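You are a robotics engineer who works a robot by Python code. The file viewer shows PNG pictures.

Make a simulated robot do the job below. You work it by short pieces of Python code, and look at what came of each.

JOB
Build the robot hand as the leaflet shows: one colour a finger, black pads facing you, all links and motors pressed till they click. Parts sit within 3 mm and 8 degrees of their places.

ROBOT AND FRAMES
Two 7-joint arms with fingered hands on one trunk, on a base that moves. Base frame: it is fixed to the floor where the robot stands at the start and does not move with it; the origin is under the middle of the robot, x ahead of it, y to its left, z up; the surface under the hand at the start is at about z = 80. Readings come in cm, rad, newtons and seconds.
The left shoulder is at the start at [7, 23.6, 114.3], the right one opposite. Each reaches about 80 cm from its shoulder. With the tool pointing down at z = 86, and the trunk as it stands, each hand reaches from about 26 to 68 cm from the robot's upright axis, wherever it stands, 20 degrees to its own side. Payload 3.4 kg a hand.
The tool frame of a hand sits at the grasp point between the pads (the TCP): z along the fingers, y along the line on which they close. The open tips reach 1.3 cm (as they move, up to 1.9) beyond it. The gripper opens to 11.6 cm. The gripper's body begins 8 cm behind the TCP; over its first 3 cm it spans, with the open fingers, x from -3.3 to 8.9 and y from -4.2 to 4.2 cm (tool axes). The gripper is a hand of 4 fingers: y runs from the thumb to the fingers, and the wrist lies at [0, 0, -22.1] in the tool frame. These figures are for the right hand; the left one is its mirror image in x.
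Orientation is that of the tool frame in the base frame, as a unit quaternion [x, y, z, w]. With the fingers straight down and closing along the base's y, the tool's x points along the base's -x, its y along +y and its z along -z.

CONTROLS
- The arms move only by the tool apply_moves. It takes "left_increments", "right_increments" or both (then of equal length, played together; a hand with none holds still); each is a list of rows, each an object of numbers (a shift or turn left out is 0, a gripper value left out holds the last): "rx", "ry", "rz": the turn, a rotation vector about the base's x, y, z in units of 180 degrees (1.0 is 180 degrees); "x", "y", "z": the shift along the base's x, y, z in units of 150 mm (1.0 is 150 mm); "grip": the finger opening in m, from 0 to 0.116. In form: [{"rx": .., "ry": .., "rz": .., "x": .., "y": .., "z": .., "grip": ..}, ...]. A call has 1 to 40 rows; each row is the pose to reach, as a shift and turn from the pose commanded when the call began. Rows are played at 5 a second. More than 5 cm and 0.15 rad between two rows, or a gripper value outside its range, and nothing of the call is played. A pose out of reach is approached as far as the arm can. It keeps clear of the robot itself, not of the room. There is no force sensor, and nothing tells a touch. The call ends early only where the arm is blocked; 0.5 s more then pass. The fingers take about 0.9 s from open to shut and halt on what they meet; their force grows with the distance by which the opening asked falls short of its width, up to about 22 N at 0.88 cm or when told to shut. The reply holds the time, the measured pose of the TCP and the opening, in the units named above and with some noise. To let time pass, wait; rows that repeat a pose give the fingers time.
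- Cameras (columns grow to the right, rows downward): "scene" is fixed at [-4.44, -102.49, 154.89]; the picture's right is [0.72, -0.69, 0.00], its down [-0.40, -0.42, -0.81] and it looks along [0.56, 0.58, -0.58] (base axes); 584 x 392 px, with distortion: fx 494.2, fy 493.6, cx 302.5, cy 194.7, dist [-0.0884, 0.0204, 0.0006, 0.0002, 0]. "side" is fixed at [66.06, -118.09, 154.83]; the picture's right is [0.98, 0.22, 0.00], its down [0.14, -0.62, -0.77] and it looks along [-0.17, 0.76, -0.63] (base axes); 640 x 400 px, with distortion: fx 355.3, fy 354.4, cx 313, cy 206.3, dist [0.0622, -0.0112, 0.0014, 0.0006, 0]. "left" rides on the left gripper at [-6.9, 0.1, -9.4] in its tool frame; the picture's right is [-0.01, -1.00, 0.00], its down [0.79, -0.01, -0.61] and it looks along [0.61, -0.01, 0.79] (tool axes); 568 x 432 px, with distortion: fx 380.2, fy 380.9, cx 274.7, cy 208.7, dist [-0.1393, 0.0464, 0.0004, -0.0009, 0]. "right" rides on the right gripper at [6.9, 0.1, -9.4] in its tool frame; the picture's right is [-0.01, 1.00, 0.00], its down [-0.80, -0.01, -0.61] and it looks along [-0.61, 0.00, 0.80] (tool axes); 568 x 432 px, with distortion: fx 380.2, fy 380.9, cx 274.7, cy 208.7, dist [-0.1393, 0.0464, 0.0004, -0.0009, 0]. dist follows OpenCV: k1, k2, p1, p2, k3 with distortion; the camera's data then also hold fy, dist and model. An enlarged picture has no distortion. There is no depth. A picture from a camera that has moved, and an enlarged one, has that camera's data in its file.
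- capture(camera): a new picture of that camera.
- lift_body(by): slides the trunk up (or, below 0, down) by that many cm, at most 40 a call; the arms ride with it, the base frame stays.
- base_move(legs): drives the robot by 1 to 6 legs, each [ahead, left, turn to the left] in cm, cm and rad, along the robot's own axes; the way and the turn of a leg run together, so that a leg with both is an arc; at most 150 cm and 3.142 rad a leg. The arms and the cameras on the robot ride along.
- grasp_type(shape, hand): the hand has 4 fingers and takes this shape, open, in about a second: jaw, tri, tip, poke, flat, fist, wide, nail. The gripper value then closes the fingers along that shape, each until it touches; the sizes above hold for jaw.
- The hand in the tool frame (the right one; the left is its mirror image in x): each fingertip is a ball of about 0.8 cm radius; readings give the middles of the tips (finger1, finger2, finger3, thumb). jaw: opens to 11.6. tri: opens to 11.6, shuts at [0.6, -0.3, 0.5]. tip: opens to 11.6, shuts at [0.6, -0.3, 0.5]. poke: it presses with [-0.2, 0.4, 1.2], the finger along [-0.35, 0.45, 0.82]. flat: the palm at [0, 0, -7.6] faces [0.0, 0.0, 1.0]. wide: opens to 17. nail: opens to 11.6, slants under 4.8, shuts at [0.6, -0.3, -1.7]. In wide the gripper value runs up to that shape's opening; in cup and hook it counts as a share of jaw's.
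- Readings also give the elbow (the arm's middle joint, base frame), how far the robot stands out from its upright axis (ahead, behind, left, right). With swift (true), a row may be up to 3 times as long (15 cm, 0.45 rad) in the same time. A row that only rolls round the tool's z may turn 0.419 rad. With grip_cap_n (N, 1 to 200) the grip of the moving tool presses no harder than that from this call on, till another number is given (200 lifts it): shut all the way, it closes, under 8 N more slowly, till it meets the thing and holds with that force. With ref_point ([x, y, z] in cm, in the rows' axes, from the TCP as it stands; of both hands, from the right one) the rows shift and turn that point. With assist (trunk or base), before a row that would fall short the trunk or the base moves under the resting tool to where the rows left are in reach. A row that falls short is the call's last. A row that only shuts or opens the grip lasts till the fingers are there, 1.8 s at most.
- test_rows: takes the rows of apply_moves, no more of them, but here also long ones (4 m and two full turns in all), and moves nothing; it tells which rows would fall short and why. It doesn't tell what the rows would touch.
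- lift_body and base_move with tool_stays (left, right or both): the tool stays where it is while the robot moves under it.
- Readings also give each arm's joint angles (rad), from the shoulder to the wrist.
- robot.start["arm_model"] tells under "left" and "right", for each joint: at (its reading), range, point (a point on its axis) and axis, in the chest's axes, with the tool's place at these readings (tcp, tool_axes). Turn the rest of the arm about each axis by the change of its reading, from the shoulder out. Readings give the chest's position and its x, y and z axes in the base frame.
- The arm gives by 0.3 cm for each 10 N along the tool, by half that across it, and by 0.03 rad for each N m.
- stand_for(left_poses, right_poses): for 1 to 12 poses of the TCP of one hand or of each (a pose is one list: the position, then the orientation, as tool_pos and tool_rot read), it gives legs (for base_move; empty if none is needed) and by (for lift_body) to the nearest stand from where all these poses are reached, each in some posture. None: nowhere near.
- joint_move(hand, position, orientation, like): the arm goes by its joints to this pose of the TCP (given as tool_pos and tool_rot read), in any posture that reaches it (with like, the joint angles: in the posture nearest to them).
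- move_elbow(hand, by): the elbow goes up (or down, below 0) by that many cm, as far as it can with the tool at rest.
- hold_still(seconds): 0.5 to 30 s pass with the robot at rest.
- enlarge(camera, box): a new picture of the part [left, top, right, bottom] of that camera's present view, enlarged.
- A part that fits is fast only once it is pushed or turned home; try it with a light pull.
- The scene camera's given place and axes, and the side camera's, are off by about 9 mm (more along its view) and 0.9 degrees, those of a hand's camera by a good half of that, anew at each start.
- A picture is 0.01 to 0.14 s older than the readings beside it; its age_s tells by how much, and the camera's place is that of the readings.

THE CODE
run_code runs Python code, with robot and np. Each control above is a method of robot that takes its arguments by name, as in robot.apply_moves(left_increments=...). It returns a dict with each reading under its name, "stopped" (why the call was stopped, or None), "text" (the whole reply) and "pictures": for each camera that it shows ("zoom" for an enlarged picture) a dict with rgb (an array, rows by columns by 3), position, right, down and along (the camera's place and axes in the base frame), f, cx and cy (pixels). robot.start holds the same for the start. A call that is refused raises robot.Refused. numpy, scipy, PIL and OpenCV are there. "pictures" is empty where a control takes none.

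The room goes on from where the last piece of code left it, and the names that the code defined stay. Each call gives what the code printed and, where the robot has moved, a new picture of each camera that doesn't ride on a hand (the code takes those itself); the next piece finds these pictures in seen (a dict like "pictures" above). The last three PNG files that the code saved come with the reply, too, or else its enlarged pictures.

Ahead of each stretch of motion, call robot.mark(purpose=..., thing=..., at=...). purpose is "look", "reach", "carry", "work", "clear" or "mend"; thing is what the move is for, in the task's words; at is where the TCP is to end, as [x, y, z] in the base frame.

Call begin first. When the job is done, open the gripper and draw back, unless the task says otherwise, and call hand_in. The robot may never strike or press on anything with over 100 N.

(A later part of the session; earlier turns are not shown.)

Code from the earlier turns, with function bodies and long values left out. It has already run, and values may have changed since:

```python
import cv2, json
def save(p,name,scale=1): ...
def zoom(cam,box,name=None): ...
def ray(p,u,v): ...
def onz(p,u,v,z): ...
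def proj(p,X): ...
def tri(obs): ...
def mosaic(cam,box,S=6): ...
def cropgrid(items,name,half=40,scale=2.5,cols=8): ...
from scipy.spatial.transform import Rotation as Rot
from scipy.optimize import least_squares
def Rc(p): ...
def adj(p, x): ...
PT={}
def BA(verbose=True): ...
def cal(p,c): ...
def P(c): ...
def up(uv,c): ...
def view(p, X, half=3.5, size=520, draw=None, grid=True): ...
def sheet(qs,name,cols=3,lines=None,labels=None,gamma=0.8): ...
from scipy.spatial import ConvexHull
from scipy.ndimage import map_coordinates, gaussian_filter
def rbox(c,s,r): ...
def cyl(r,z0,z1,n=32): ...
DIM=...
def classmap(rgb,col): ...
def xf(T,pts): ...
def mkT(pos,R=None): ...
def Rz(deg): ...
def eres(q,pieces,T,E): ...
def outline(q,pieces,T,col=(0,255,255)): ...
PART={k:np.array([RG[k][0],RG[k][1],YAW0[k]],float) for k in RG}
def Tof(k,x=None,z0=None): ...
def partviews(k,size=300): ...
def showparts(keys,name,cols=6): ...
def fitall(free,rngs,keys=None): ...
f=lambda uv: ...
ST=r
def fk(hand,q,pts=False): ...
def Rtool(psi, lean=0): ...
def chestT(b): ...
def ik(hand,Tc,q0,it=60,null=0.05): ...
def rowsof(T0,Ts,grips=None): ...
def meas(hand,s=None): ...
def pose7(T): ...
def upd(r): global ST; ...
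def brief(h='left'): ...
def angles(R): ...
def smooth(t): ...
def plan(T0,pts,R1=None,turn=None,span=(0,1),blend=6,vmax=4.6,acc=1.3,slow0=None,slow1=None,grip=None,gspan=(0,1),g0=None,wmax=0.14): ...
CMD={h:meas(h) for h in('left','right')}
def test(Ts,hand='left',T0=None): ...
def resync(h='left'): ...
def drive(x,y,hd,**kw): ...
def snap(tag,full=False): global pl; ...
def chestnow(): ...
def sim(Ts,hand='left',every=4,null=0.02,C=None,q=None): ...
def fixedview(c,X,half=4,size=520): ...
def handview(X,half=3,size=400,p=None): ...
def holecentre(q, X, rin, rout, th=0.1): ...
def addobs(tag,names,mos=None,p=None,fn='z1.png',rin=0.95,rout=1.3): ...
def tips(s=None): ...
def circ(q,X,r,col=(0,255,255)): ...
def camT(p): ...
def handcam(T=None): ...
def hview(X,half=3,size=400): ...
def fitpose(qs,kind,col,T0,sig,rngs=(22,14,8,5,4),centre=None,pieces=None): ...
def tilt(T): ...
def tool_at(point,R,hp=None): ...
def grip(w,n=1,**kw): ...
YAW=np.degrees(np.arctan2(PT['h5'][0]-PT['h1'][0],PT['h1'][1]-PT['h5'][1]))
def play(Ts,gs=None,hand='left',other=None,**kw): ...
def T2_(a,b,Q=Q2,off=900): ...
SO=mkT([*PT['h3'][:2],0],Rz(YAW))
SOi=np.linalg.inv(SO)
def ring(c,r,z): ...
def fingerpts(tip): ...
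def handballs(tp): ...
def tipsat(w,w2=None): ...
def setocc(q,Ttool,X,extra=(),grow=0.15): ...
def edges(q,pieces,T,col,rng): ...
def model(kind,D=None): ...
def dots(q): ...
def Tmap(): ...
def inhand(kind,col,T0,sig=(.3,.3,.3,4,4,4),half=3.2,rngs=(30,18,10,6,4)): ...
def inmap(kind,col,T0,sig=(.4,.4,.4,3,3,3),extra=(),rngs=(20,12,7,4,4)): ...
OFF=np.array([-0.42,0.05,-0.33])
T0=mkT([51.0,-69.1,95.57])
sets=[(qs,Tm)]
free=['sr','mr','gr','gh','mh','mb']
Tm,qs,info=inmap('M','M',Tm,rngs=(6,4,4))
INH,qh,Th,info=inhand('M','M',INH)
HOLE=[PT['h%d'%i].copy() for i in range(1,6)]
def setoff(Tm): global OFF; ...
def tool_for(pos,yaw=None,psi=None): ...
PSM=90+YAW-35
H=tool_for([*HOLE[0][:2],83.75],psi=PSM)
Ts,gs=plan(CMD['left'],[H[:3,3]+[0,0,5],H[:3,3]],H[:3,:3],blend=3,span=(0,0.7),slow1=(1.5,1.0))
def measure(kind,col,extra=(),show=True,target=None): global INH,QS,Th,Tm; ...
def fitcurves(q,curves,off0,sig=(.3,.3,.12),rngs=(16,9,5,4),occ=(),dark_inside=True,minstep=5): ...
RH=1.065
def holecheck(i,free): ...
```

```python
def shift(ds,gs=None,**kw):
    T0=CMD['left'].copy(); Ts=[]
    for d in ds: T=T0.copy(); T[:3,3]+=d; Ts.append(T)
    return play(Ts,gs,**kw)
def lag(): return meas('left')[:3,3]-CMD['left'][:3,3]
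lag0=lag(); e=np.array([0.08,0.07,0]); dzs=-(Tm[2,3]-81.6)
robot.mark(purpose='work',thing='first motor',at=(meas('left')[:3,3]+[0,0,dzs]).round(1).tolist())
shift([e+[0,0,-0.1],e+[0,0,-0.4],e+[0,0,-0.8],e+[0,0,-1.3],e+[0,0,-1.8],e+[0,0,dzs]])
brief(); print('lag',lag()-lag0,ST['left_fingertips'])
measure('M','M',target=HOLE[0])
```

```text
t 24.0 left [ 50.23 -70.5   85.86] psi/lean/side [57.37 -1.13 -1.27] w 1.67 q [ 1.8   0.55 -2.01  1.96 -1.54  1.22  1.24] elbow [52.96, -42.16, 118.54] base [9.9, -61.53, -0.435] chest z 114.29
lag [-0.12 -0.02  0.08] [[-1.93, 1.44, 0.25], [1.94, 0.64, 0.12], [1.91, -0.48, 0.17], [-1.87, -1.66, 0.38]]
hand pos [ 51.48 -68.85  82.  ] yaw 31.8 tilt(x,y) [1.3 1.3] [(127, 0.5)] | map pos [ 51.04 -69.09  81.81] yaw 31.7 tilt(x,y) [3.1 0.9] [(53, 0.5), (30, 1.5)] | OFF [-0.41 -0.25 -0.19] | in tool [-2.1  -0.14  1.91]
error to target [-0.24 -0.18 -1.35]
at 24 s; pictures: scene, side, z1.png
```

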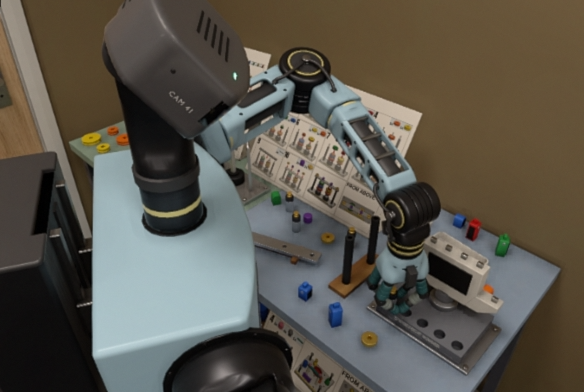

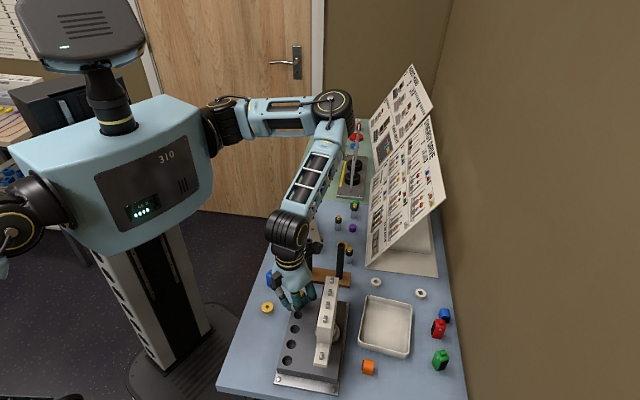

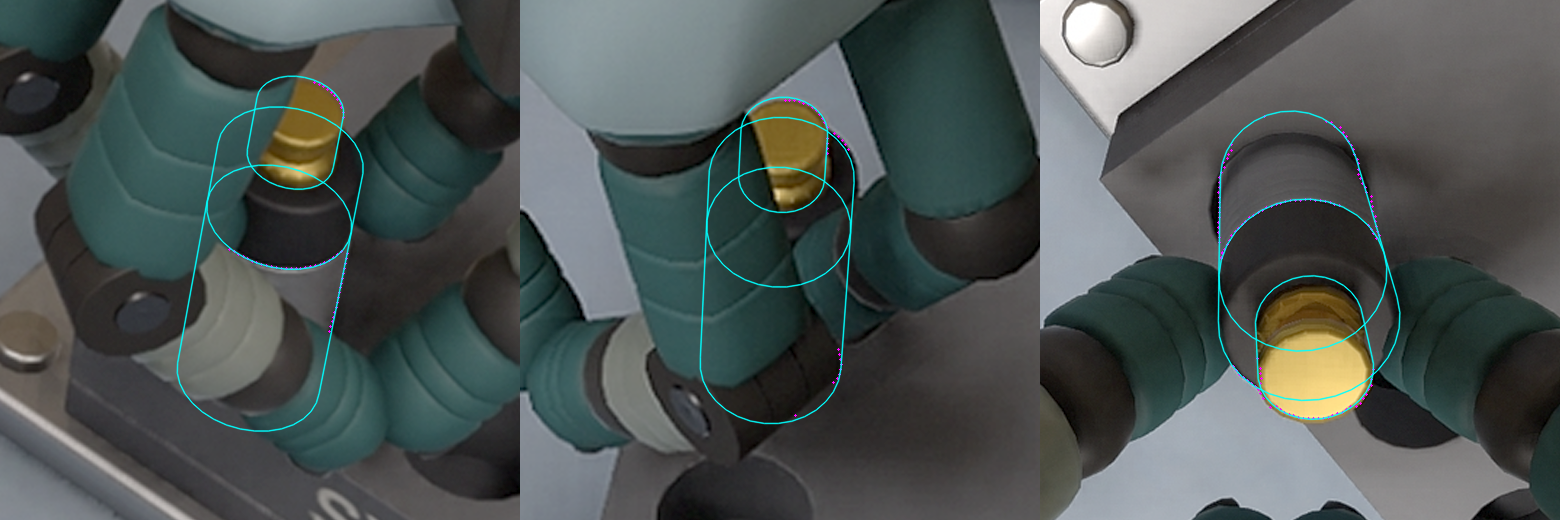

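```python
def motorz(i,z0=81.6,show=False,hand=True):
    T0=mkT([*HOLE[i][:2],z0]); X=T0[:3,3]+[0,0,4]; qs=[fixedview(c,X,2.6,520) for c in 'SD']
    for q in qs:
        if hand: setocc(q,Tmap(),X,grow=0.1)
    T,info=fitpose(qs,'M','M',T0,[.1,.1,.3,.01,.01,.01],rngs=(20,10,5,4),pieces=model('M')[1:])
    print('motor',i+1,(T[:3,3]-[*HOLE[i][:2],0]).round(2),info)
    if show: sheet([dots(q) for q in qs],'z1.png',cols=2,lines={j:outline(q,model('M'),T) for j,q in enumerate(qs)},gamma=0.7)
    return T[2,3]
OFF=np.array([-0.35,-0.09,-0.12])
motorz(0)
robot.mark(purpose='work',thing='first motor',at=(meas('left')[:3,3]-[0,0,0.3]).round(1).tolist())
shift([[0,0,-0.25],[0,0,-0.5]]); brief(); print('lag',lag()-lag0,ST['left_fingertips']); motorz(0,show=True)
```

```text
motor 1 [ 0.04 -0.09 81.73] [(56, 0.5), (37, 0.5)]
t 24.9 left [ 50.39 -70.52  85.61] psi/lean/side [57.63 -1.39 -1.29] w 1.7 q [ 1.79  0.54 -2.01  1.96 -1.54  1.22  1.24] elbow [53.14, -42.36, 118.38] base [9.9, -61.53, -0.435] chest z 114.36
lag [ 0.04 -0.04  0.33] [[-1.93, 1.44, 0.25], [1.94, 0.64, 0.12], [1.91, -0.48, 0.17], [-1.83, -1.51, 0.3]]
motor 1 [ 0.01 -0.03 81.63] [(51, 0.4), (33, 0.3)]
at 25 s; pictures: scene, side, z1.png
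```

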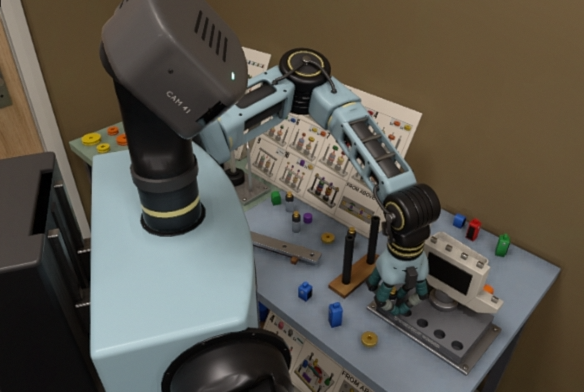

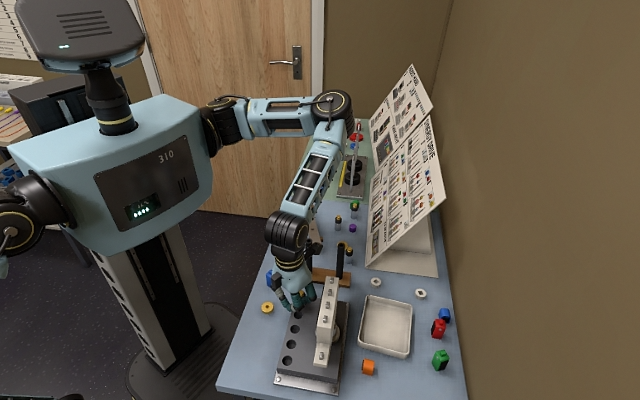

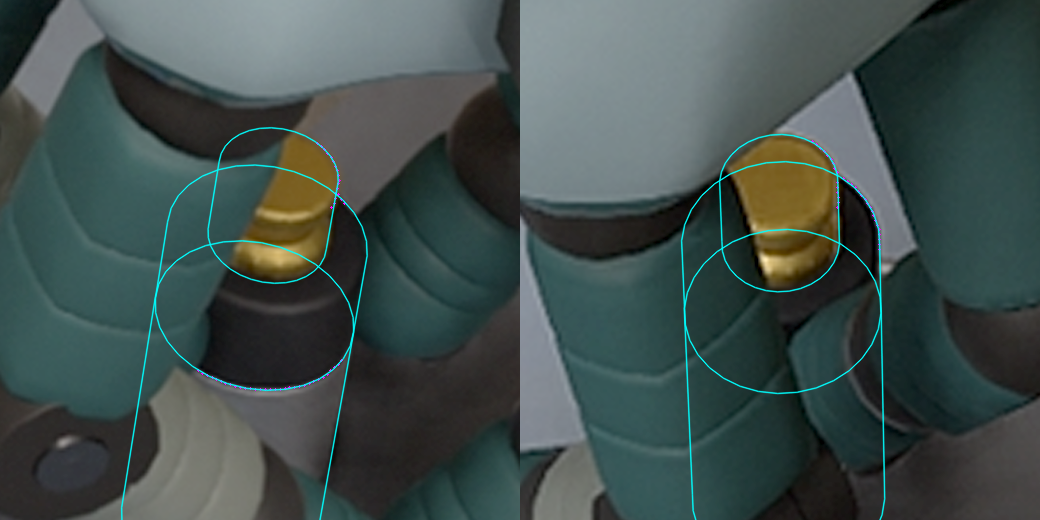

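```python
robot.mark(purpose='work',thing='first motor, light pull',at=(meas('left')[:3,3]+[0,0,0.2]).round(1).tolist())
shift([[0,0,0.35],[0,0,0.68]]); brief(); print('lag',lag()-lag0,ST['left_fingertips']); motorz(0,show=True)
```

```text
t 25.6 left [ 50.36 -70.49  85.77] psi/lean/side [57.63 -1.29 -1.23] w 1.61 q [ 1.8   0.55 -2.    1.96 -1.54  1.22  1.24] elbow [52.82, -42.19, 118.71] base [9.9, -61.53, -0.435] chest z 114.49
lag [ 0.01 -0.01 -0.19] [[-1.87, 1.38, 0.33], [1.94, 0.64, 0.12], [1.91, -0.48, 0.17], [-1.87, -1.5, 0.38]]
motor 1 [ 0.01 -0.02 81.63] [(47, 0.4), (33, 0.3)]
at 26 s; pictures: scene, side, z1.png
```

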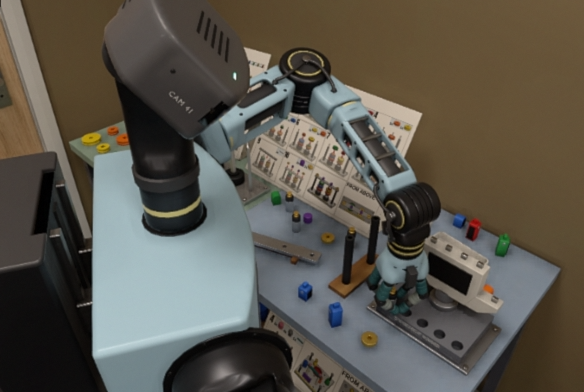

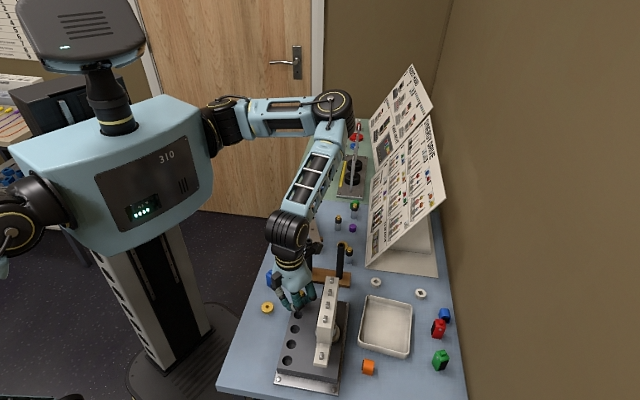

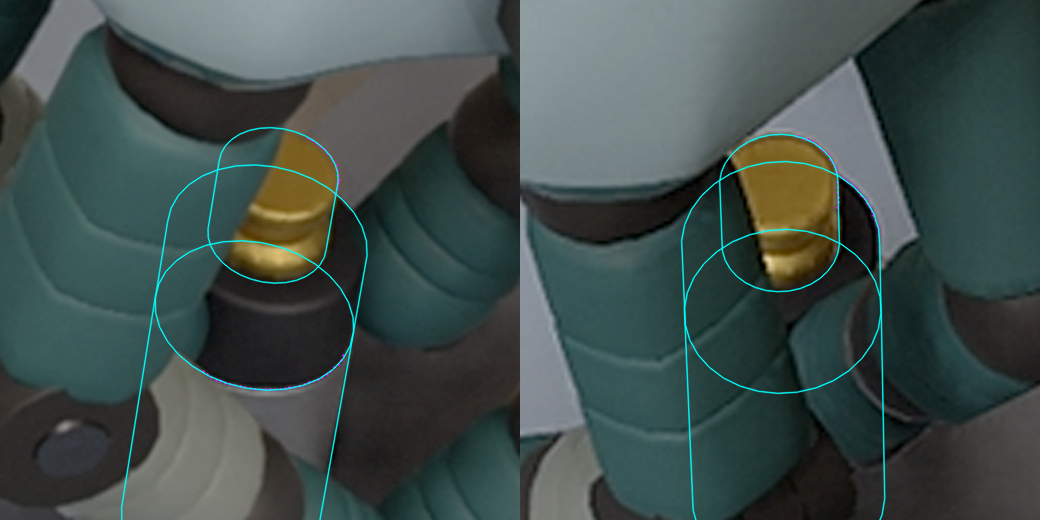

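```python
def hull(p): return ConvexHull(np.array(p,float)).equations
def boxp(lo,hi): return np.array([[a,b,c] for a in(lo[0],hi[0]) for b in(lo[1],hi[1]) for c in(lo[2],hi[2])],float)
def cylp(c,r,z0,z1): return cyl(r/np.cos(np.pi/12),z0,z1,12)+[c[0],c[1],0]
S_,D_=P('S'),P('D')
def gS(uv,z): return onz(S_,*up(uv,'S'),z)
back=[gS((1533,509),80),gS((1017,247),80),onz(D_,*up((858,1060),'D'),80),onz(D_,*up((800,620),'D'),80)]; print(np.array(back))
OB={}
OB['table']=xf(SO,boxp([-13.2,-13.3,70],[40,114.5,80]))
wx=np.mean([xf(SOi,b)[0] for b in back]); print('back edge in stand frame',[xf(SOi,b)[0].round(2) for b in back])
OB['wall']=xf(SO,boxp([wx,-60,0],[wx+20,150,200])); OB['door']=boxp([-50,45.5,0],[90,60,200])
OB['leaf1']=np.array([[56.5,35.5,80],[63.6,-6,80],[78.3,-3.5,106.6],[71.2,38,106.6],[78,39,80],[85,-2.4,80]])
OB['leaf2']=np.array([[62.5,-10.1,80],[64.6,-52.5,80],[79.8,-51.6,106.5],[77.1,-9.5,106.5],[84.6,-51.3,80],[83,-9,80]])
for n,c in dict(rod1=(55.5,1.3),rod2=(55.7,-6),rod3=(56,-14.05),rod4=(56.35,-20.55)).items(): OB[n]=cylp(c,0.55,80,95.9)
OB['hub2']=cylp((55.7,-6),2.8,80,84.6); OB['hub3']=cylp((56,-14.05),2.8,80,84.6); OB['dplate']=boxp([51.3,-24.5,80],[60.5,5,81.2])
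OB['tube1']=cylp(PT['t1'],0.85,80,93.15); OB['tube2']=cylp(PT['t2'],0.85,80,93.15); OB['wood']=boxp([47.8,-60.5,80],[61.4,-55.7,81.3])
OB['bar']=np.vstack([cylp(PT['b1'],2,80,82),cylp(PT['b4'],2,80,82)])
OB['tray']=np.array([[x,y,z] for x,y in((66.3,-62.3),(77.3,-62.8),(76.6,-76),(65.4,-75.5)) for z in(80,82.4)])
for k,r in dict(bb=2.9,yb=2.9,ob=2.9,gb=2.9,os=1.8,ys=1.8,gs=1.8,rs=1.9,w1=1.2,w2=1.2,n1=1.4,n2=1.4).items(): OB[k]=cylp(PT[k],r,80,81.45)
for n,(uv,r,z) in dict(rb=((305,108),3.1,81.3),bs=((349,135),1.8,81.3),w3=((308,152),1.2,81.2),w4=((217,59),1.2,81.2),pu1=((370,292),1.05,81.7),pu2=((755,345),1.05,81.7)).items():
    c=gS(uv,z); OB[n]=cylp(c,r,80,z+0.05); print(n,c)
OB['plate']=xf(SO,boxp([-1.75,-9,80],[10.4,9,83.15])); OB['foot']=xf(SO,boxp([-2.2,-11.2,80],[11,11.2,81]))
OB['palm']=xf(SO,boxp([5.85,-6.05,85.5],[8.55,6.05,95.42])); OB['ppad']=xf(SO,boxp([5.53,-4.5,89],[6,4.5,94.4])); OB['shelf']=xf(SO,boxp([5.9,-10.15,86],[8.5,-6,89.92])); OB['ped']=cylp(xf(SO,np.array([7.2,0,0])),2.6,83,84.2)
PEGS=[np.array([7.21,y,z]) for y,z in ((4.63,95.42),(1.56,95.42),(-1.5,95.42),(-4.56,95.42),(-8.72,89.92))]
for i,p in enumerate(PEGS): OB['peg%d'%(i+1)]=xf(SO,boxp(p-[.35,.55,0],p+[.35,.55,.93]))
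WHERE={k:Tof(k) for k in PART}
for k in ('M2','M3','M4','M5'): WHERE[k]=mkT([*PT[k][:2],80.0])
WHERE['M1']=mkT([*HOLE[0][:2],81.63])
def kindof(k): return 'M' if k[0]=='M' else k[1]
def partpts(k):
    kd=kindof(k)
    if kd=='M': return [cylp((0,0),1,0,4.3),cylp((0,0),.6,4.3,5.26)]
    h=DIM['h'+kd]
    if kd=='t': return [np.vstack([model('t')[0][1],boxp([-1.23,-.73,.6],[0,.73,2.28])])]
    return [np.vstack([boxp([-1.05,-1.03,0],[1.05,1.03,h]),boxp([-1.23,-.73,.6],[0,.73,h-.5])]),boxp([-.35,-.55,h],[.35,.55,h+.93])]
def obstacles(ignore=()):
    o={k:hull(v) for k,v in OB.items() if k not in ignore}
    for k,T in WHERE.items():
        if k in ignore or T is None: continue
        for j,p in enumerate(partpts(k)): o[k+"'"*j]=hull(xf(T,p))
    return o
def bodyballs():
    b=[([x,y,z],1.3) for x in(-2,0,2) for y in(-2.9,0,2.9) for z in(-9.0,-11.5)]+[([3.8,0,z],1.0) for z in(-9.6,-11,-12.4)]+[([x,y,z],1.0) for x,z in((-7.2,-10.1),(-8.4,-11.5),(-7.4,-12.2)) for y in(-.5,.5)]+[([-5,0,-11],.8)]
    b+=[([0,0,z],3.4) for z in(-15,-18)]+[([0,0,-22],5.0)]
    return [(np.array(c,float),r) for c,r in b]
def clear(Ts,ws,ignore=(),held=None,w2=None,n=4,off=None,pr=True,obs=None,skiptips=False):
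    obs=obs or obstacles(ignore); off=OFF if off is None else off; best={}; cache={}
    ws=ws if hasattr(ws,'__len__') else [ws]*len(Ts); Xs=[];Rs=[];Is=[]
    for i,(T,w) in enumerate(zip(Ts,ws)):
        key=round(w,1)
        if key not in cache:
            bl=handballs(tipsat(w,w2))+bodyballs()
            if held is not None: bl+=[(xf(held[1],np.array(c)),0.35) for p in partpts(held[0])[:1] for c in p*[0.67,0.67,1]+np.where(p[:,2:3]<0.1,[0,0,0.35],[0,0,0])]
            cache[key]=(np.array([c for c,r in bl]),np.array([r for c,r in bl]))
        c,r=cache[key]; Xs.append(xf(T,c)+off); Rs.append(r); Is.append(np.full(len(r),i))
    X=np.vstack(Xs); r=np.concatenate(Rs); I=np.concatenate(Is)
    for k,e in obs.items():
        d=(X@e[:,:3].T+e[:,3]).max(1)-r; j=np.argmin(d); best[k]=(round(float(d[j]),2),int(I[j]))
    srt=sorted(best.items(),key=lambda a:a[1][0])[:n]
    if pr: print('clearance',srt)
    return srt
def dense(Ts,T0=None,n=3):
    out=[]; prev=CMD['left'] if T0 is None else T0
    for T in Ts:
        rv=Rot.from_matrix(prev[:3,:3].T@T[:3,:3]).as_rotvec()
        out+=[mkT(prev[:3,3]+(T[:3,3]-prev[:3,3])*t,prev[:3,:3]@Rot.from_rotvec(rv*t).as_matrix()) for t in np.arange(1,n+1)/n]; prev=T
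    return out
HP=np.array([-1.95,-0.08,0.33])
for k in ('M5','M4','M3','M2'):
    obs=obstacles([k]); print(k)
    for psi in range(-30,240,15):
        G=tool_at(WHERE[k][:3,3]+[0,0,3.7],Rtool(psi)); Ts=[mkT(G[:3,3]+[0,0,z],G[:3,:3]) for z in(0,2,4,7,10)]
        a=clear(Ts,3.4,obs=obs,off=np.zeros(3),pr=False,n=1)+clear(Ts[:2],1.7,w2=0,obs=obs,off=np.zeros(3),pr=False,n=1); print('  ',psi,min(a,key=lambda t:t[1][0]),end='')
    print()
```

```text
[[ 88.02 -87.49  80.  ]
 [ 87.06 -42.72  80.  ]
 [ 87.79 -81.1   80.  ]
 [ 86.65 -49.03  80.  ]]
back edge in stand frame [np.float64(35.88), np.float64(36.91), np.float64(35.93), np.float64(36.22)]
rb [53.08 18.81 81.3 ]
bs [53.48 11.4  81.3 ]
w3 [49.07 11.46 81.2 ]
w4 [51.76 34.17 81.2 ]
pu1 [ 41.07 -12.03  81.7 ]
pu2 [ 59.25 -38.39  81.7 ]
M5
   -30 ('tube2', (0.88, 0))   -15 ('tube2', (0.5, 0))   0 ('tube2', (0.56, 0))   15 ('tube2', (-0.29, 0))   30 ('tube2', (-1.08, 0))   45 ('tube2', (-0.08, 0))   60 ('tube2', (0.57, 0))   75 ('tube2', (-0.49, 0))   90 ('tube2', (0.0, 0))   105 ('tube2', (0.2, 0))   120 ('tube2', (-0.81, 0))   135 ('tube2', (-0.77, 0))   150 ('tube2', (0.42, 0))   165 ('tube2', (0.34, 0))   180 ('tube2', (0.43, 0))   195 ('leaf2', (1.08, 0))   210 ('leaf2', (0.81, 0))   225 ('leaf2', (0.81, 0))
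M4
   -30 ('bar', (0.85, 0))   -15 ('bar', (0.83, 0))   0 ('bar', (0.83, 0))   15 ('bar', (0.97, 0))   30 ('bar', (0.96, 0))   45 ('bar', (0.83, 0))   60 ('bar', (0.83, 0))   75 ('bar', (0.83, 0))   90 ('pu2', (1.08, 0))   105 ('pu2', (1.08, 0))   120 ('pu2', (1.08, 0))   135 ('pu2', (1.08, 0))   150 ('pu2', (1.08, 0))   165 ('pu2', (1.08, 0))   180 ("M3'", (0.91, 0))   195 ('M3', (0.57, 0))   210 ('M3', (0.97, 0))   225 ('pu2', (1.08, 0))
M3
   -30 ('Gt', (0.39, 0))   -15 ('Gt', (0.71, 0))   0 ('Gt', (0.33, 0))   15 ('Gt', (0.12, 0))   30 ('Gt', (0.53, 0))   45 ('pu2', (1.08, 0))   60 ('pu2', (1.08, 0))   75 ('pu2', (1.08, 0))   90 ('M4', (0.85, 0))   105 ('M4', (0.57, 0))   120 ("M4'", (0.89, 0))   135 ('leaf2', (1.06, 0))   150 ('leaf2', (0.91, 0))   165 ('Gt', (0.77, 0))   180 ('Gt', (0.39, 0))   195 ('Gt', (0.2, 0))   210 ('Gt', (0.54, 0))   225 ('Gt', (0.37, 0))
M2
   -30 ("Om'", (-0.13, 0))   -15 ('Om', (-0.12, 0))   0 ("Om'", (-0.29, 0))   15 ("Om'", (-0.67, 0))   30 ("Rm'", (-0.54, 0))   45 ("Rm'", (-0.65, 0))   60 ("Rm'", (-0.48, 0))   75 ('Rm', (-0.12, 0))   90 ("Rm'", (-0.41, 0))   105 ("Rm'", (-0.87, 0))   120 ("Rm'", (-0.28, 0))   135 ('Rm', (0.39, 0))   150 ('Rm', (0.47, 0))   165 ("Rm'", (0.27, 0))   180 ('Rm', (0.14, 0))   195 ('Rm', (0.63, 0))   210 ('Yt', (0.97, 0))   225 ('Om', (0.9, 0))
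at 26 s; pictures: none, as the robot has not moved
```

```python
def goto(via,Tend,turn=None,span=(0.15,0.9),blend=6,grip=None,g0=None,gspan=(0,1),slow0=None,slow1=None,hp=None,**kw):
    """via: points for the holding pair's middle (reading frame); the TCP path follows from the turn"""
    hp=HP if hp is None else hp; T0=CMD['left']; A=mkT(xf(T0,hp),T0[:3,:3])
    Ts,gs=plan(A,list(via)+[xf(Tend,hp)],Tend[:3,:3],turn=turn,span=span,blend=blend,grip=grip,g0=g0,gspan=gspan,slow0=slow0,slow1=slow1,vmax=kw.pop('vmax',4.4),**kw)
    return [tool_at(T[:3,3],T[:3,:3],hp) for T in Ts],gs
def here(hp=None): return xf(CMD['left'],HP if hp is None else hp)
def check(Ts,w,ignore=(),held=None,w2=None,n=5,s=True):
    clear(dense(Ts),w,ignore,held,w2,n=n); ok=test(Ts)
    if s: armcheck(Ts)
    return ok
def armcheck(Ts,null=0.02):
    q=np.array(ST['left_joint angles']); C=chestnow(); obs=obstacles(); best={}; Q=[]
    for i,T in enumerate(Ts):
        q,e,P_=ik('left',np.linalg.inv(C)@T,q,it=5,null=null); Pw=xf(C,P_); Q.append(q)
        X=np.array([Pw[3]+(Pw[5]-Pw[3])*t for t in np.linspace(0,1,8)]); r=np.array([7,6,5.5,5,5,5,5,5.])
        for k,eq in obs.items():
            d=((X@eq[:,:3].T+eq[:,3]).max(1)-r).min()
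            if d<best.get(k,(99,))[0]: best[k]=(round(float(d),1),i)
    Q=np.array(Q); print('arm',sorted(best.items(),key=lambda a:a[1][0])[:2],'end q',q,'q7 range',Q[:,6].min().round(2),Q[:,6].max().round(2))
k='M5'; X=WHERE[k][:3,3]-OFF; p0=here()
Hv=tool_at(X+[0,0,10.5],Rtool(-30))
Ts,gs=goto([p0+[0,0,13],X+[-1,0,18]],Hv,span=(0.27,0.9),blend=[5,5],grip=3.3,slow0=(1,1))
check(Ts,3.3,ignore=['M1']); clear(dense(Ts),3.3,obs={k:v for k,v in obstacles().items() if k[:2]=='M1'})
```

```text
clearance [('ppad', (0.64, 0)), ('tube2', (0.89, 56)), ('palm', (0.96, 10)), ('plate', (1.81, 0)), ('peg1', (1.97, 11))]
19 rows: every row is in reach
arm [('peg1', (7.7, 0)), ('peg2', (7.7, 0))] end q [ 1.65  1.35 -1.7   2.1  -1.58  1.52 -0.91] q7 range -0.91 1.22
clearance [('M1', (0.48, 0)), ("M1'", (0.88, 0))]
at 26 s; pictures: scene, side
```

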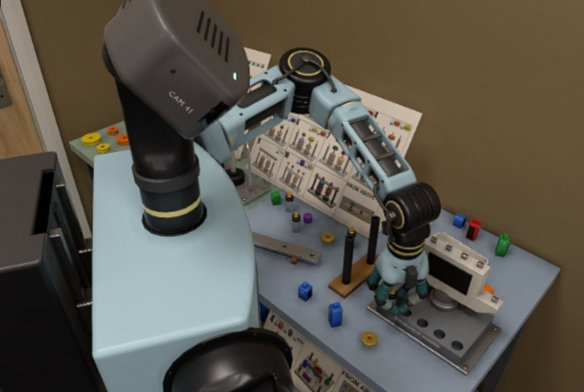

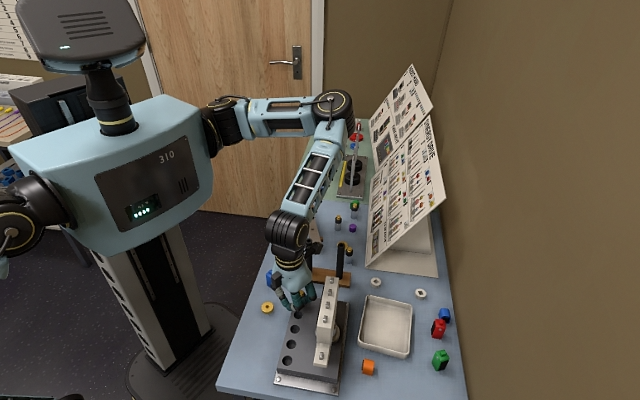

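```python
def release(thing,w=3.3):
    robot.mark(purpose='clear',thing=thing,at=meas('left')[:3,3].round(1).tolist()); grip(w)
def locate(k,show=True,sigz=0.25,rngs=(30,18,10,6,4),extra=True):
    """pose of a standing part in the reading frame, from the hand camera"""
    kd=kindof(k); T0=WHERE[k].copy(); T0[:3,3]-=OFF; h=dict(M=5.2,p=5.5,m=3.9,t=2.8)[kd]; X=xf(T0,np.array([0,0,h/2]))
    q=hview(X,3.2,520); setocc(q,meas('left'),X,grow=0.1)
    T,info=fitpose([q],kd,'M' if kd=='M' else k[0],T0,[.5,.5,sigz,.05,.05,.05 if kd=='M' else 1.0],rngs)
    print(k,tilt(T),info,'OFF here',WHERE[k][:3,3]-T[:3,3])
    if show: sheet([dots(q)],'z1.png',cols=1,lines=outline(q,model(kd),T),gamma=0.7)
    return T
release('first motor'); brief()
robot.mark(purpose='reach',thing='second motor',at=tool_at(X+[0,0,3.7],Rtool(-30))[:3,3].round(1).tolist())
play(Ts,gs); brief(); print(lag())
motorz(0,hand=False)
TP=locate('M5')
```

```text
t 26.8 left [ 50.29 -70.59  85.92] psi/lean/side [57.37 -1.19 -1.17] w 3.2 q [ 1.8   0.55 -2.    1.96 -1.53  1.22  1.24] elbow [52.82, -42.19, 118.71] base [9.9, -61.53, -0.435] chest z 114.51
t 32.0 left [ 58.72 -50.17  90.98] psi/lean/side [-30.02   0.     0.  ] w 3.19 q [ 1.84  1.34 -1.91  2.12 -1.56  1.48 -0.9 ] elbow [44.49, -22.93, 116.17] base [9.9, -61.53, -0.435] chest z 114.49
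[-0.11 -0.25  0.03]
motor 1 [ 0.01  0.01 81.63] [(159, 0.3), (157, 0.6)]
M5 pos [ 60.36 -51.04  80.25] yaw 0.0 tilt(x,y) [0. 0.] [(201, 0.3)] OFF here [-0.23 -0.01 -0.25]
at 32 s; pictures: scene, side, z1.png
```

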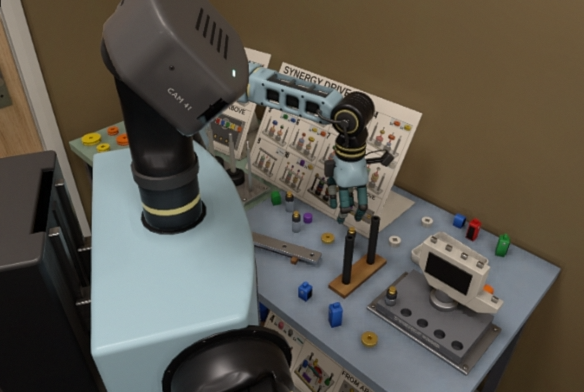

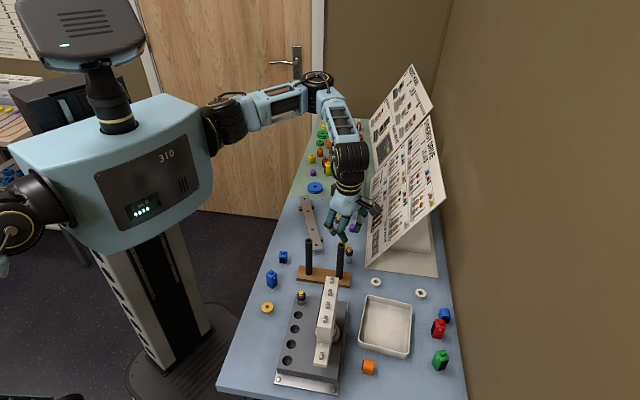

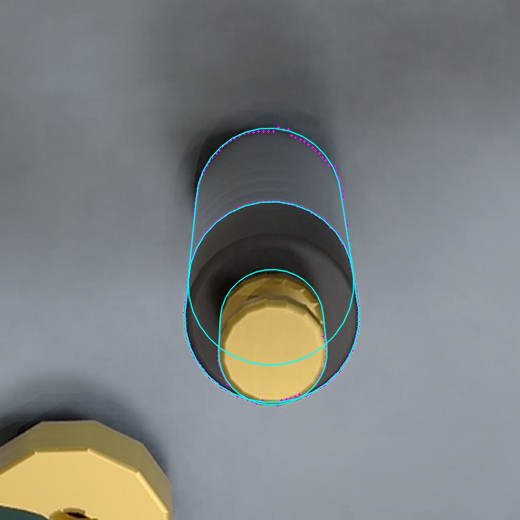

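```python
HP=np.array([-1.93,-0.12,0.33])
def descend(k,TP,R,h,thing,hp=None,w=None):
    hp=HP if hp is None else hp
    resync(); G=tool_at(xf(TP,np.array([-0.09 if k[0]!='M' else 0,0,h])),R,hp); c=xf(G,hp)
    up_=min(3.5,(here(hp)-c)[2]*0.6)
    Ts,gs=goto([c+[0,0,up_]],G,span=(0,0.5),blend=1.5,slow1=(1.2,1.0),hp=hp,grip=w)
    clear(dense(Ts),w or ST['left_width'],[k],off=WHERE[k][:3,3]-TP[:3,3])
    robot.mark(purpose='reach',thing=thing,at=G[:3,3].round(1).tolist())
    play(Ts,gs); return G
def centred(k,TP,h,hp=None):
    hp=HP if hp is None else hp
    kd=kindof(k); X=xf(TP,np.array([0,0,dict(M=2.8,p=2.9,m=2.1,t=1.6)[kd]])); q=hview(X,3.2,520); setocc(q,meas('left'),X,grow=0.1)
    T,info=fitpose([q],kd,'M' if kd=='M' else k[0],TP,[.3,.3,.15,.05,.05,.05 if kd=='M' else 1.0],(24,14,8,4))
    e=xf(np.linalg.inv(meas('left')),xf(T,np.array([-0.09 if kd!='M' else 0,0,h])))-hp; print('off centre (tool)',e,info,tilt(T))
    sheet([dots(q)],'z1.png',cols=1,lines=outline(q,model(kd),T),gamma=0.7)
    return T,e
def close(k,T,w,e=None):
    global INH
    INH=np.linalg.inv(meas('left'))@T
    if e is not None:
        d=meas('left')[:3,:3]@e; INH[:3,3]-=e; T1=CMD['left'].copy(); T1[:3,3]+=d; play([T1,T1.copy()],[None,w])
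    else: grip(w)
    kd=kindof(k); INH,q,Th,info=inhand(kd,'M' if kd=='M' else k[0],INH,sig=(.2,.2,.1,3,3,3),rngs=(20,12,7,4))
    print('held',tilt(Th),info,'w',ST['left_width'],ST['left_fingertips'])
    sheet([dots(q)],'z2.png',cols=1,lines=outline(q,model(kd),Th),gamma=0.7)
G=descend('M5',TP,Rtool(-30),3.7,'second motor'); brief()
T,e=centred('M5',TP,3.7)
if np.abs(e[:2]).max()<0.2 and abs(e[2])<0.3: close('M5',T,1.25)
```

```text
clearance [('tube2', (0.76, 0)), ('n1', (1.38, 14)), ('wood', (1.88, 13)), ('bar', (2.7, 11))]
t 33.4 left [ 58.68 -49.98  84.17] psi/lean/side [-30.02   0.     0.  ] w 3.19 q [ 1.69  1.31 -1.97  2.07 -1.68  1.31 -0.89] elbow [45.67, -23.22, 114.65] base [9.9, -61.53, -0.435] chest z 114.49
off centre (tool) [ 0.06  0.05 -0.09] [(210, 0.3)] pos [ 60.26 -50.97  80.23] yaw -0.0 tilt(x,y) [0. 0.]
held pos [ 60.2  -50.98  80.31] yaw 0.1 tilt(x,y) [1.4 1.2] [(150, 0.4)] w 1.46 [[-1.88, 1.61, 0.52], [1.88, 0.71, 0.13], [1.92, -0.79, 0.22], [-1.86, -1.45, 0.39]]
at 35 s; pictures: scene, side, z1.png, z2.png
```

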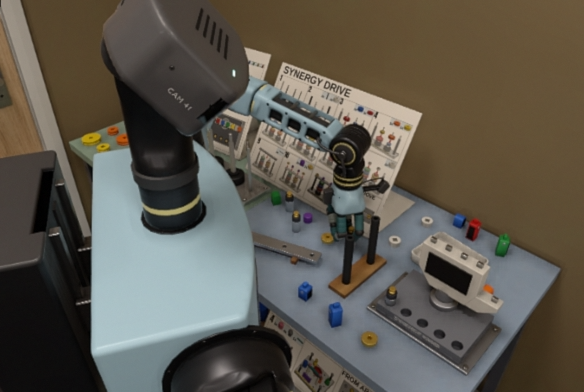

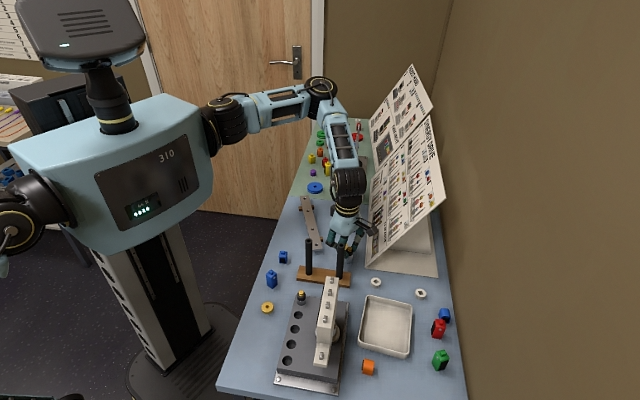

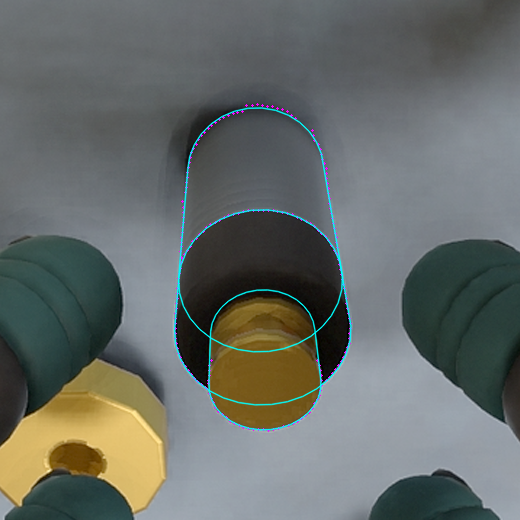

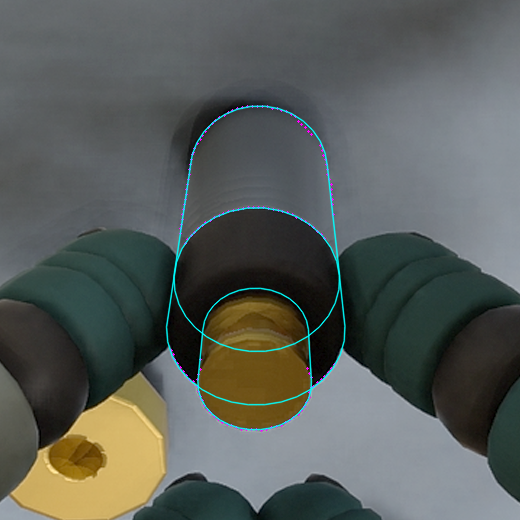

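```python
OFFH=np.array([-0.35,-0.09,-0.12])
def carry_motor(k,i,thing,via,turn=None,span=(0.25,0.75),blend=(6,6),go=True):
    global OFF
    OFF=OFFH.copy(); H=tool_for([*HOLE[i][:2],83.85],psi=PSM); c=xf(H,HP)
    Ts,gs=goto(via(here(),c),H,turn=turn,span=span,blend=list(blend),slow0=(1,0.9),slow1=(1.5,1.0))
    D=dense(Ts); a=clear(D[6:],1.7,[k],held=(k,INH),w2=0,n=5); ok=test(Ts); armcheck(Ts)
    if go and ok and a[0][1][0]>0.35:
        robot.mark(purpose='carry',thing=thing,at=(H[:3,3]-[0,0,2.2]).round(1).tolist())
        play(Ts,gs); WHERE[k]=None; brief(); measure('M','M',target=HOLE[i]); return holecheck(i,list(range(i,5)))
x=carry_motor('M5',1,'second motor',lambda p,c:[p+[0,0,16],c+[-0.3,0,12.5]])
```

```text
clearance [('ppad', (0.64, 59)), ('plate', (0.7, 59)), ('palm', (0.96, 59)), ('M1', (1.05, 59)), ('tube2', (1.18, 0))]
22 rows: every row is in reach
arm [('peg1', (8.6, 21)), ('peg2', (8.6, 21))] end q [ 1.69  0.45 -1.84  1.77 -1.49  1.36  1.16] q7 range -0.9 1.16
t 40.6 left [ 50.75 -73.97  87.7 ] psi/lean/side [57.4  -0.68  1.72] w 1.35 q [ 1.81  0.43 -1.97  1.8  -1.4   1.26  1.16] elbow [52.76, -45.55, 119.34] base [9.9, -61.53, -0.435] chest z 114.51
hand pos [ 51.58 -72.39  83.66] yaw 85.0 tilt(x,y) [ 1.4 -1.3] [(144, 0.5)] | map pos [ 51.23 -72.42  83.58] yaw 85.0 tilt(x,y) [ 1.2 -1.5] [(33, 0.2), (10, 0.1)] | OFF [-0.36 -0.03 -0.08] | in tool [-1.75  0.02  2.07]
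error to target [-0.22  0.09  0.42]
hand camera OFF [-0.39 -0.07 -0.1 ] 86 0.61 error to target [-0.24  0.06  0.41]
at 41 s; pictures: scene, side, z1.png, z2.png
```

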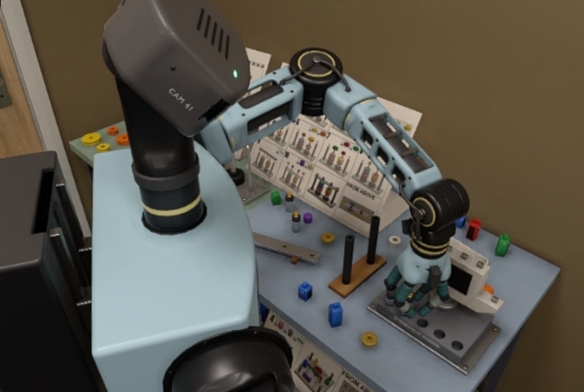

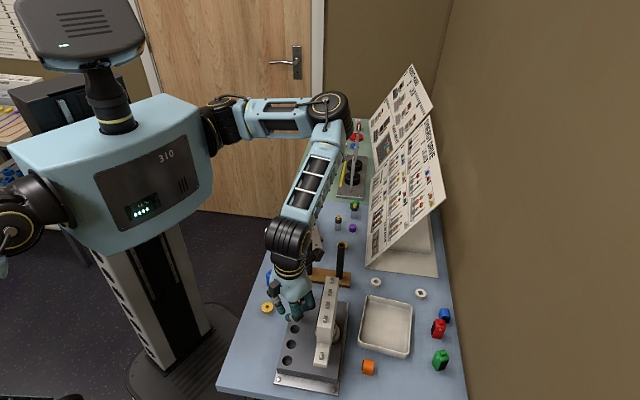

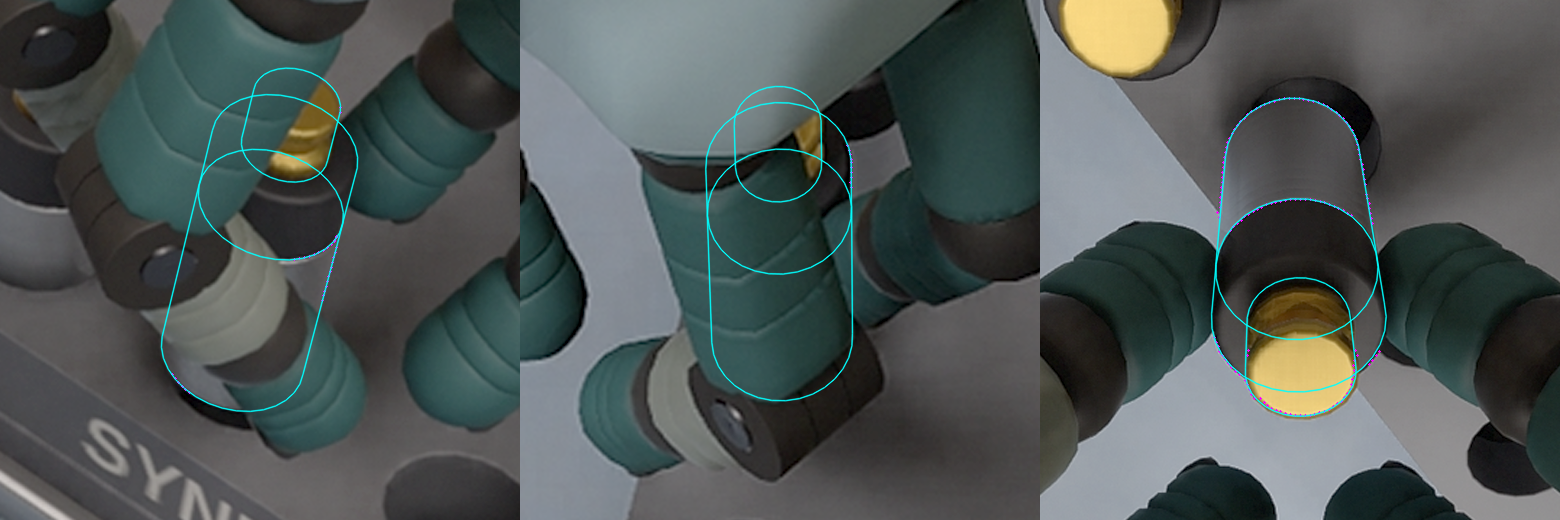

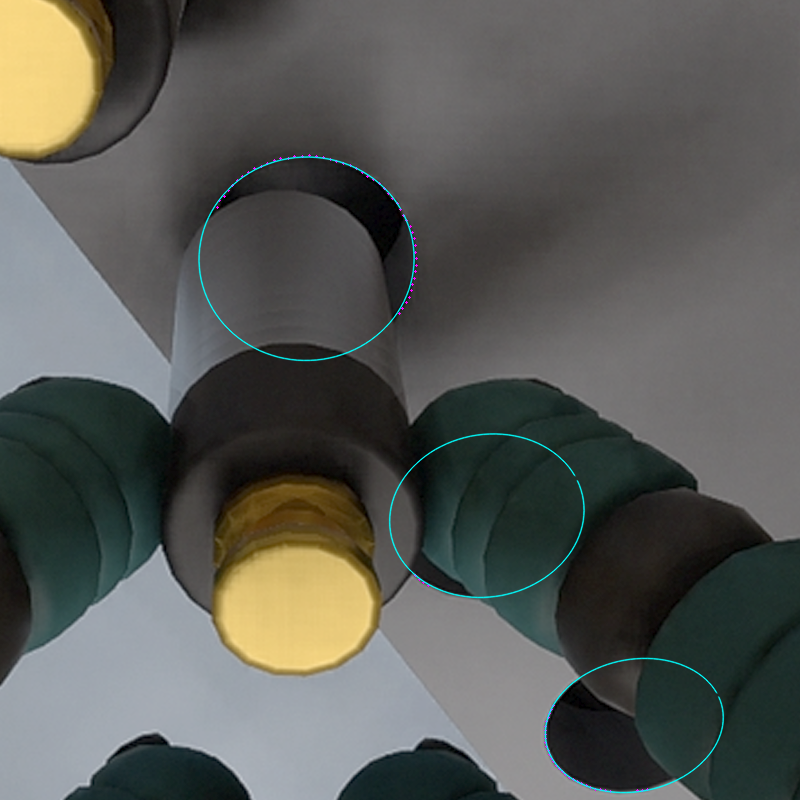

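```python
print(ST['left_fingertips'])
def insert(pos,zseat,thing,yaw=None,psi=None,press=0.55,steps=None):
    """held part: align at the present height, go down to zseat and press"""
    global Z0
    resync(); W=meas('left')@INH; zn=W[2,3]+OFF[2]; Z0=meas('left')[2,3]-zn
    if yaw is None and psi is None: psi=angles(meas('left')[:3,:3])[0]
    gap=zn-pos[2]
    zs=[zn-0.25*gap,zn-0.6*gap,pos[2]-0.1]+list(np.linspace(pos[2]-0.1,zseat,max(2,int(np.ceil((pos[2]-0.1-zseat)/0.4))+1))[1:])+[zseat-press*0.55,zseat-press]
    Ts=[tool_for([pos[0],pos[1],z],yaw=yaw,psi=psi) for z in zs]
    robot.mark(purpose='work',thing=thing,at=Ts[-3][:3,3].round(1).tolist())
    play(Ts); print('pressed: lag',lag(),'w',ST['left_width'])
def pull(thing,by=None):
    by=by or max(0.35,lag()[2])+0.35
    robot.mark(purpose='work',thing=thing+', light pull',at=(meas('left')[:3,3]+[0,0,0.2]).round(1).tolist())
    z=meas('left')[2,3]; shift([[0,0,by/2],[0,0,by]]); print('pulled: lag',lag(),'hand rose',round(meas('left')[2,3]-z,2))
OFF=(x+OFF)/2
insert(HOLE[1],81.63,'second motor'); z=motorz(1,show=True)
if z<81.68: pull('second motor'); motorz(1,show=True)
q=hview(xf(meas('left'),HP+[0,0,1]),3.4,520); save(q,'z2.png')
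```

```text
[[-1.95, 1.62, 0.46], [1.89, 1.06, 0.4], [1.88, -1.21, 0.34], [-1.81, -1.5, 0.56]]
pressed: lag [0.05 0.11 0.16] w 1.36
motor 2 [ 0.01  0.01 81.63] [(27, 0.4), (7, 0.1)]
pulled: lag [ 0.    0.09 -0.11] hand rose 0.43
motor 2 [ 0.03  0.02 81.62] [(21, 0.4), (12, 0.5)]
at 44 s; pictures: scene, side, z1.png, z2.png
```

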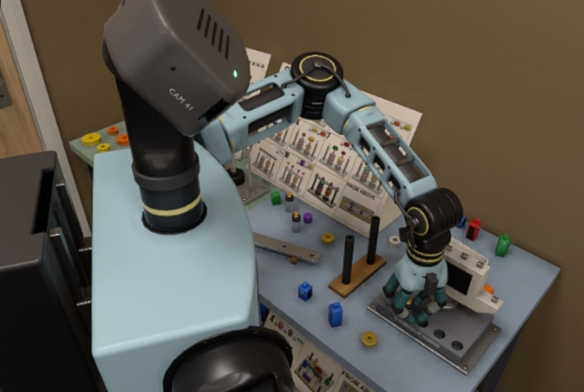

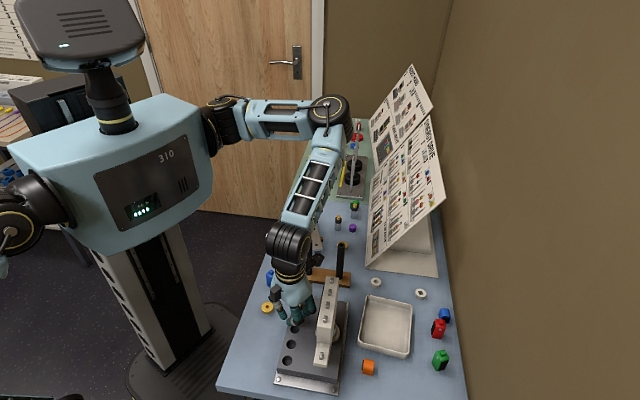

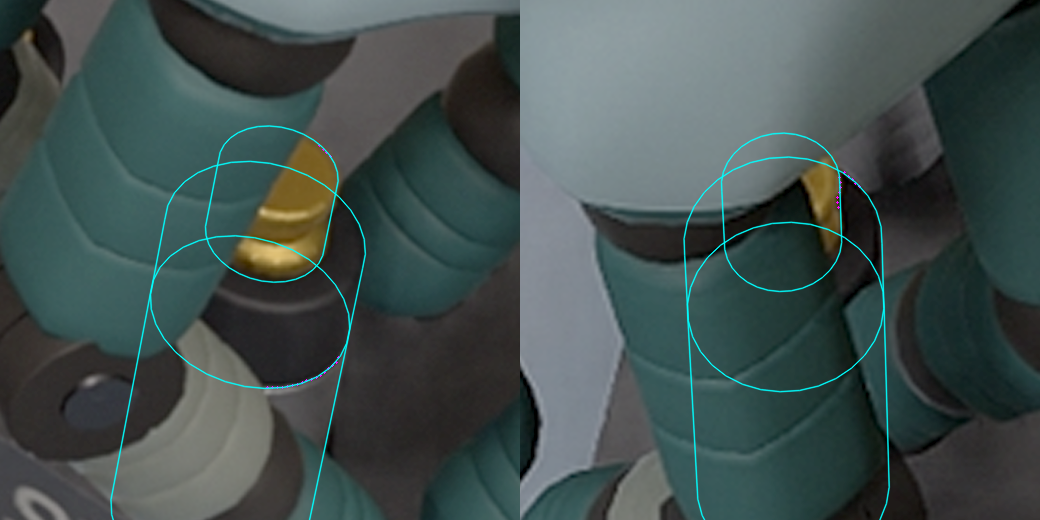

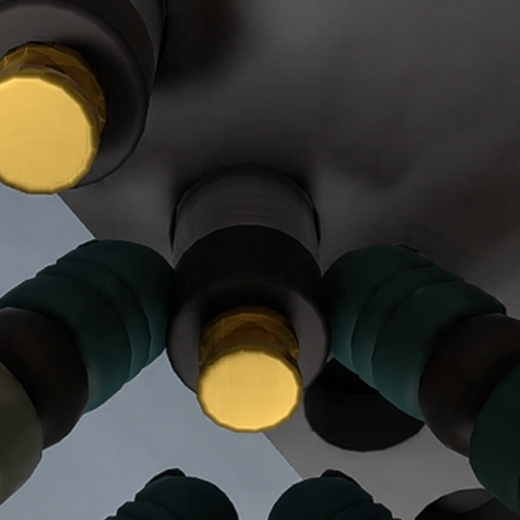

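```python
robot.mark(purpose='work',thing='second motor',at=(meas('left')[:3,3]-[0,0,0.3]).round(1).tolist())
shift([[0,0,-0.25],[0,0,-0.25],[0,0,-0.55],[0,0,-0.85]],[0.6,0.6,0.6,0.6]); print('lag',lag(),ST['left_width'],ST['left_fingertips']); motorz(1)
pull('second motor'); motorz(1,show=True)
```

```text
lag [0.07 0.23 0.53] 1.38 [[-1.93, 1.64, 0.39], [1.94, 0.49, 0.04], [1.93, -0.65, 0.1], [-1.9, -1.35, 0.4]]
motor 2 [ 0.02  0.01 81.62] [(15, 0.2), (10, 0.9)]
pulled: lag [-0.01  0.11 -0.27] hand rose 0.08
motor 2 [ 0.01  0.01 81.63] [(13, 0.3), (9, 0.6)]
at 46 s; pictures: scene, side, z1.png
```

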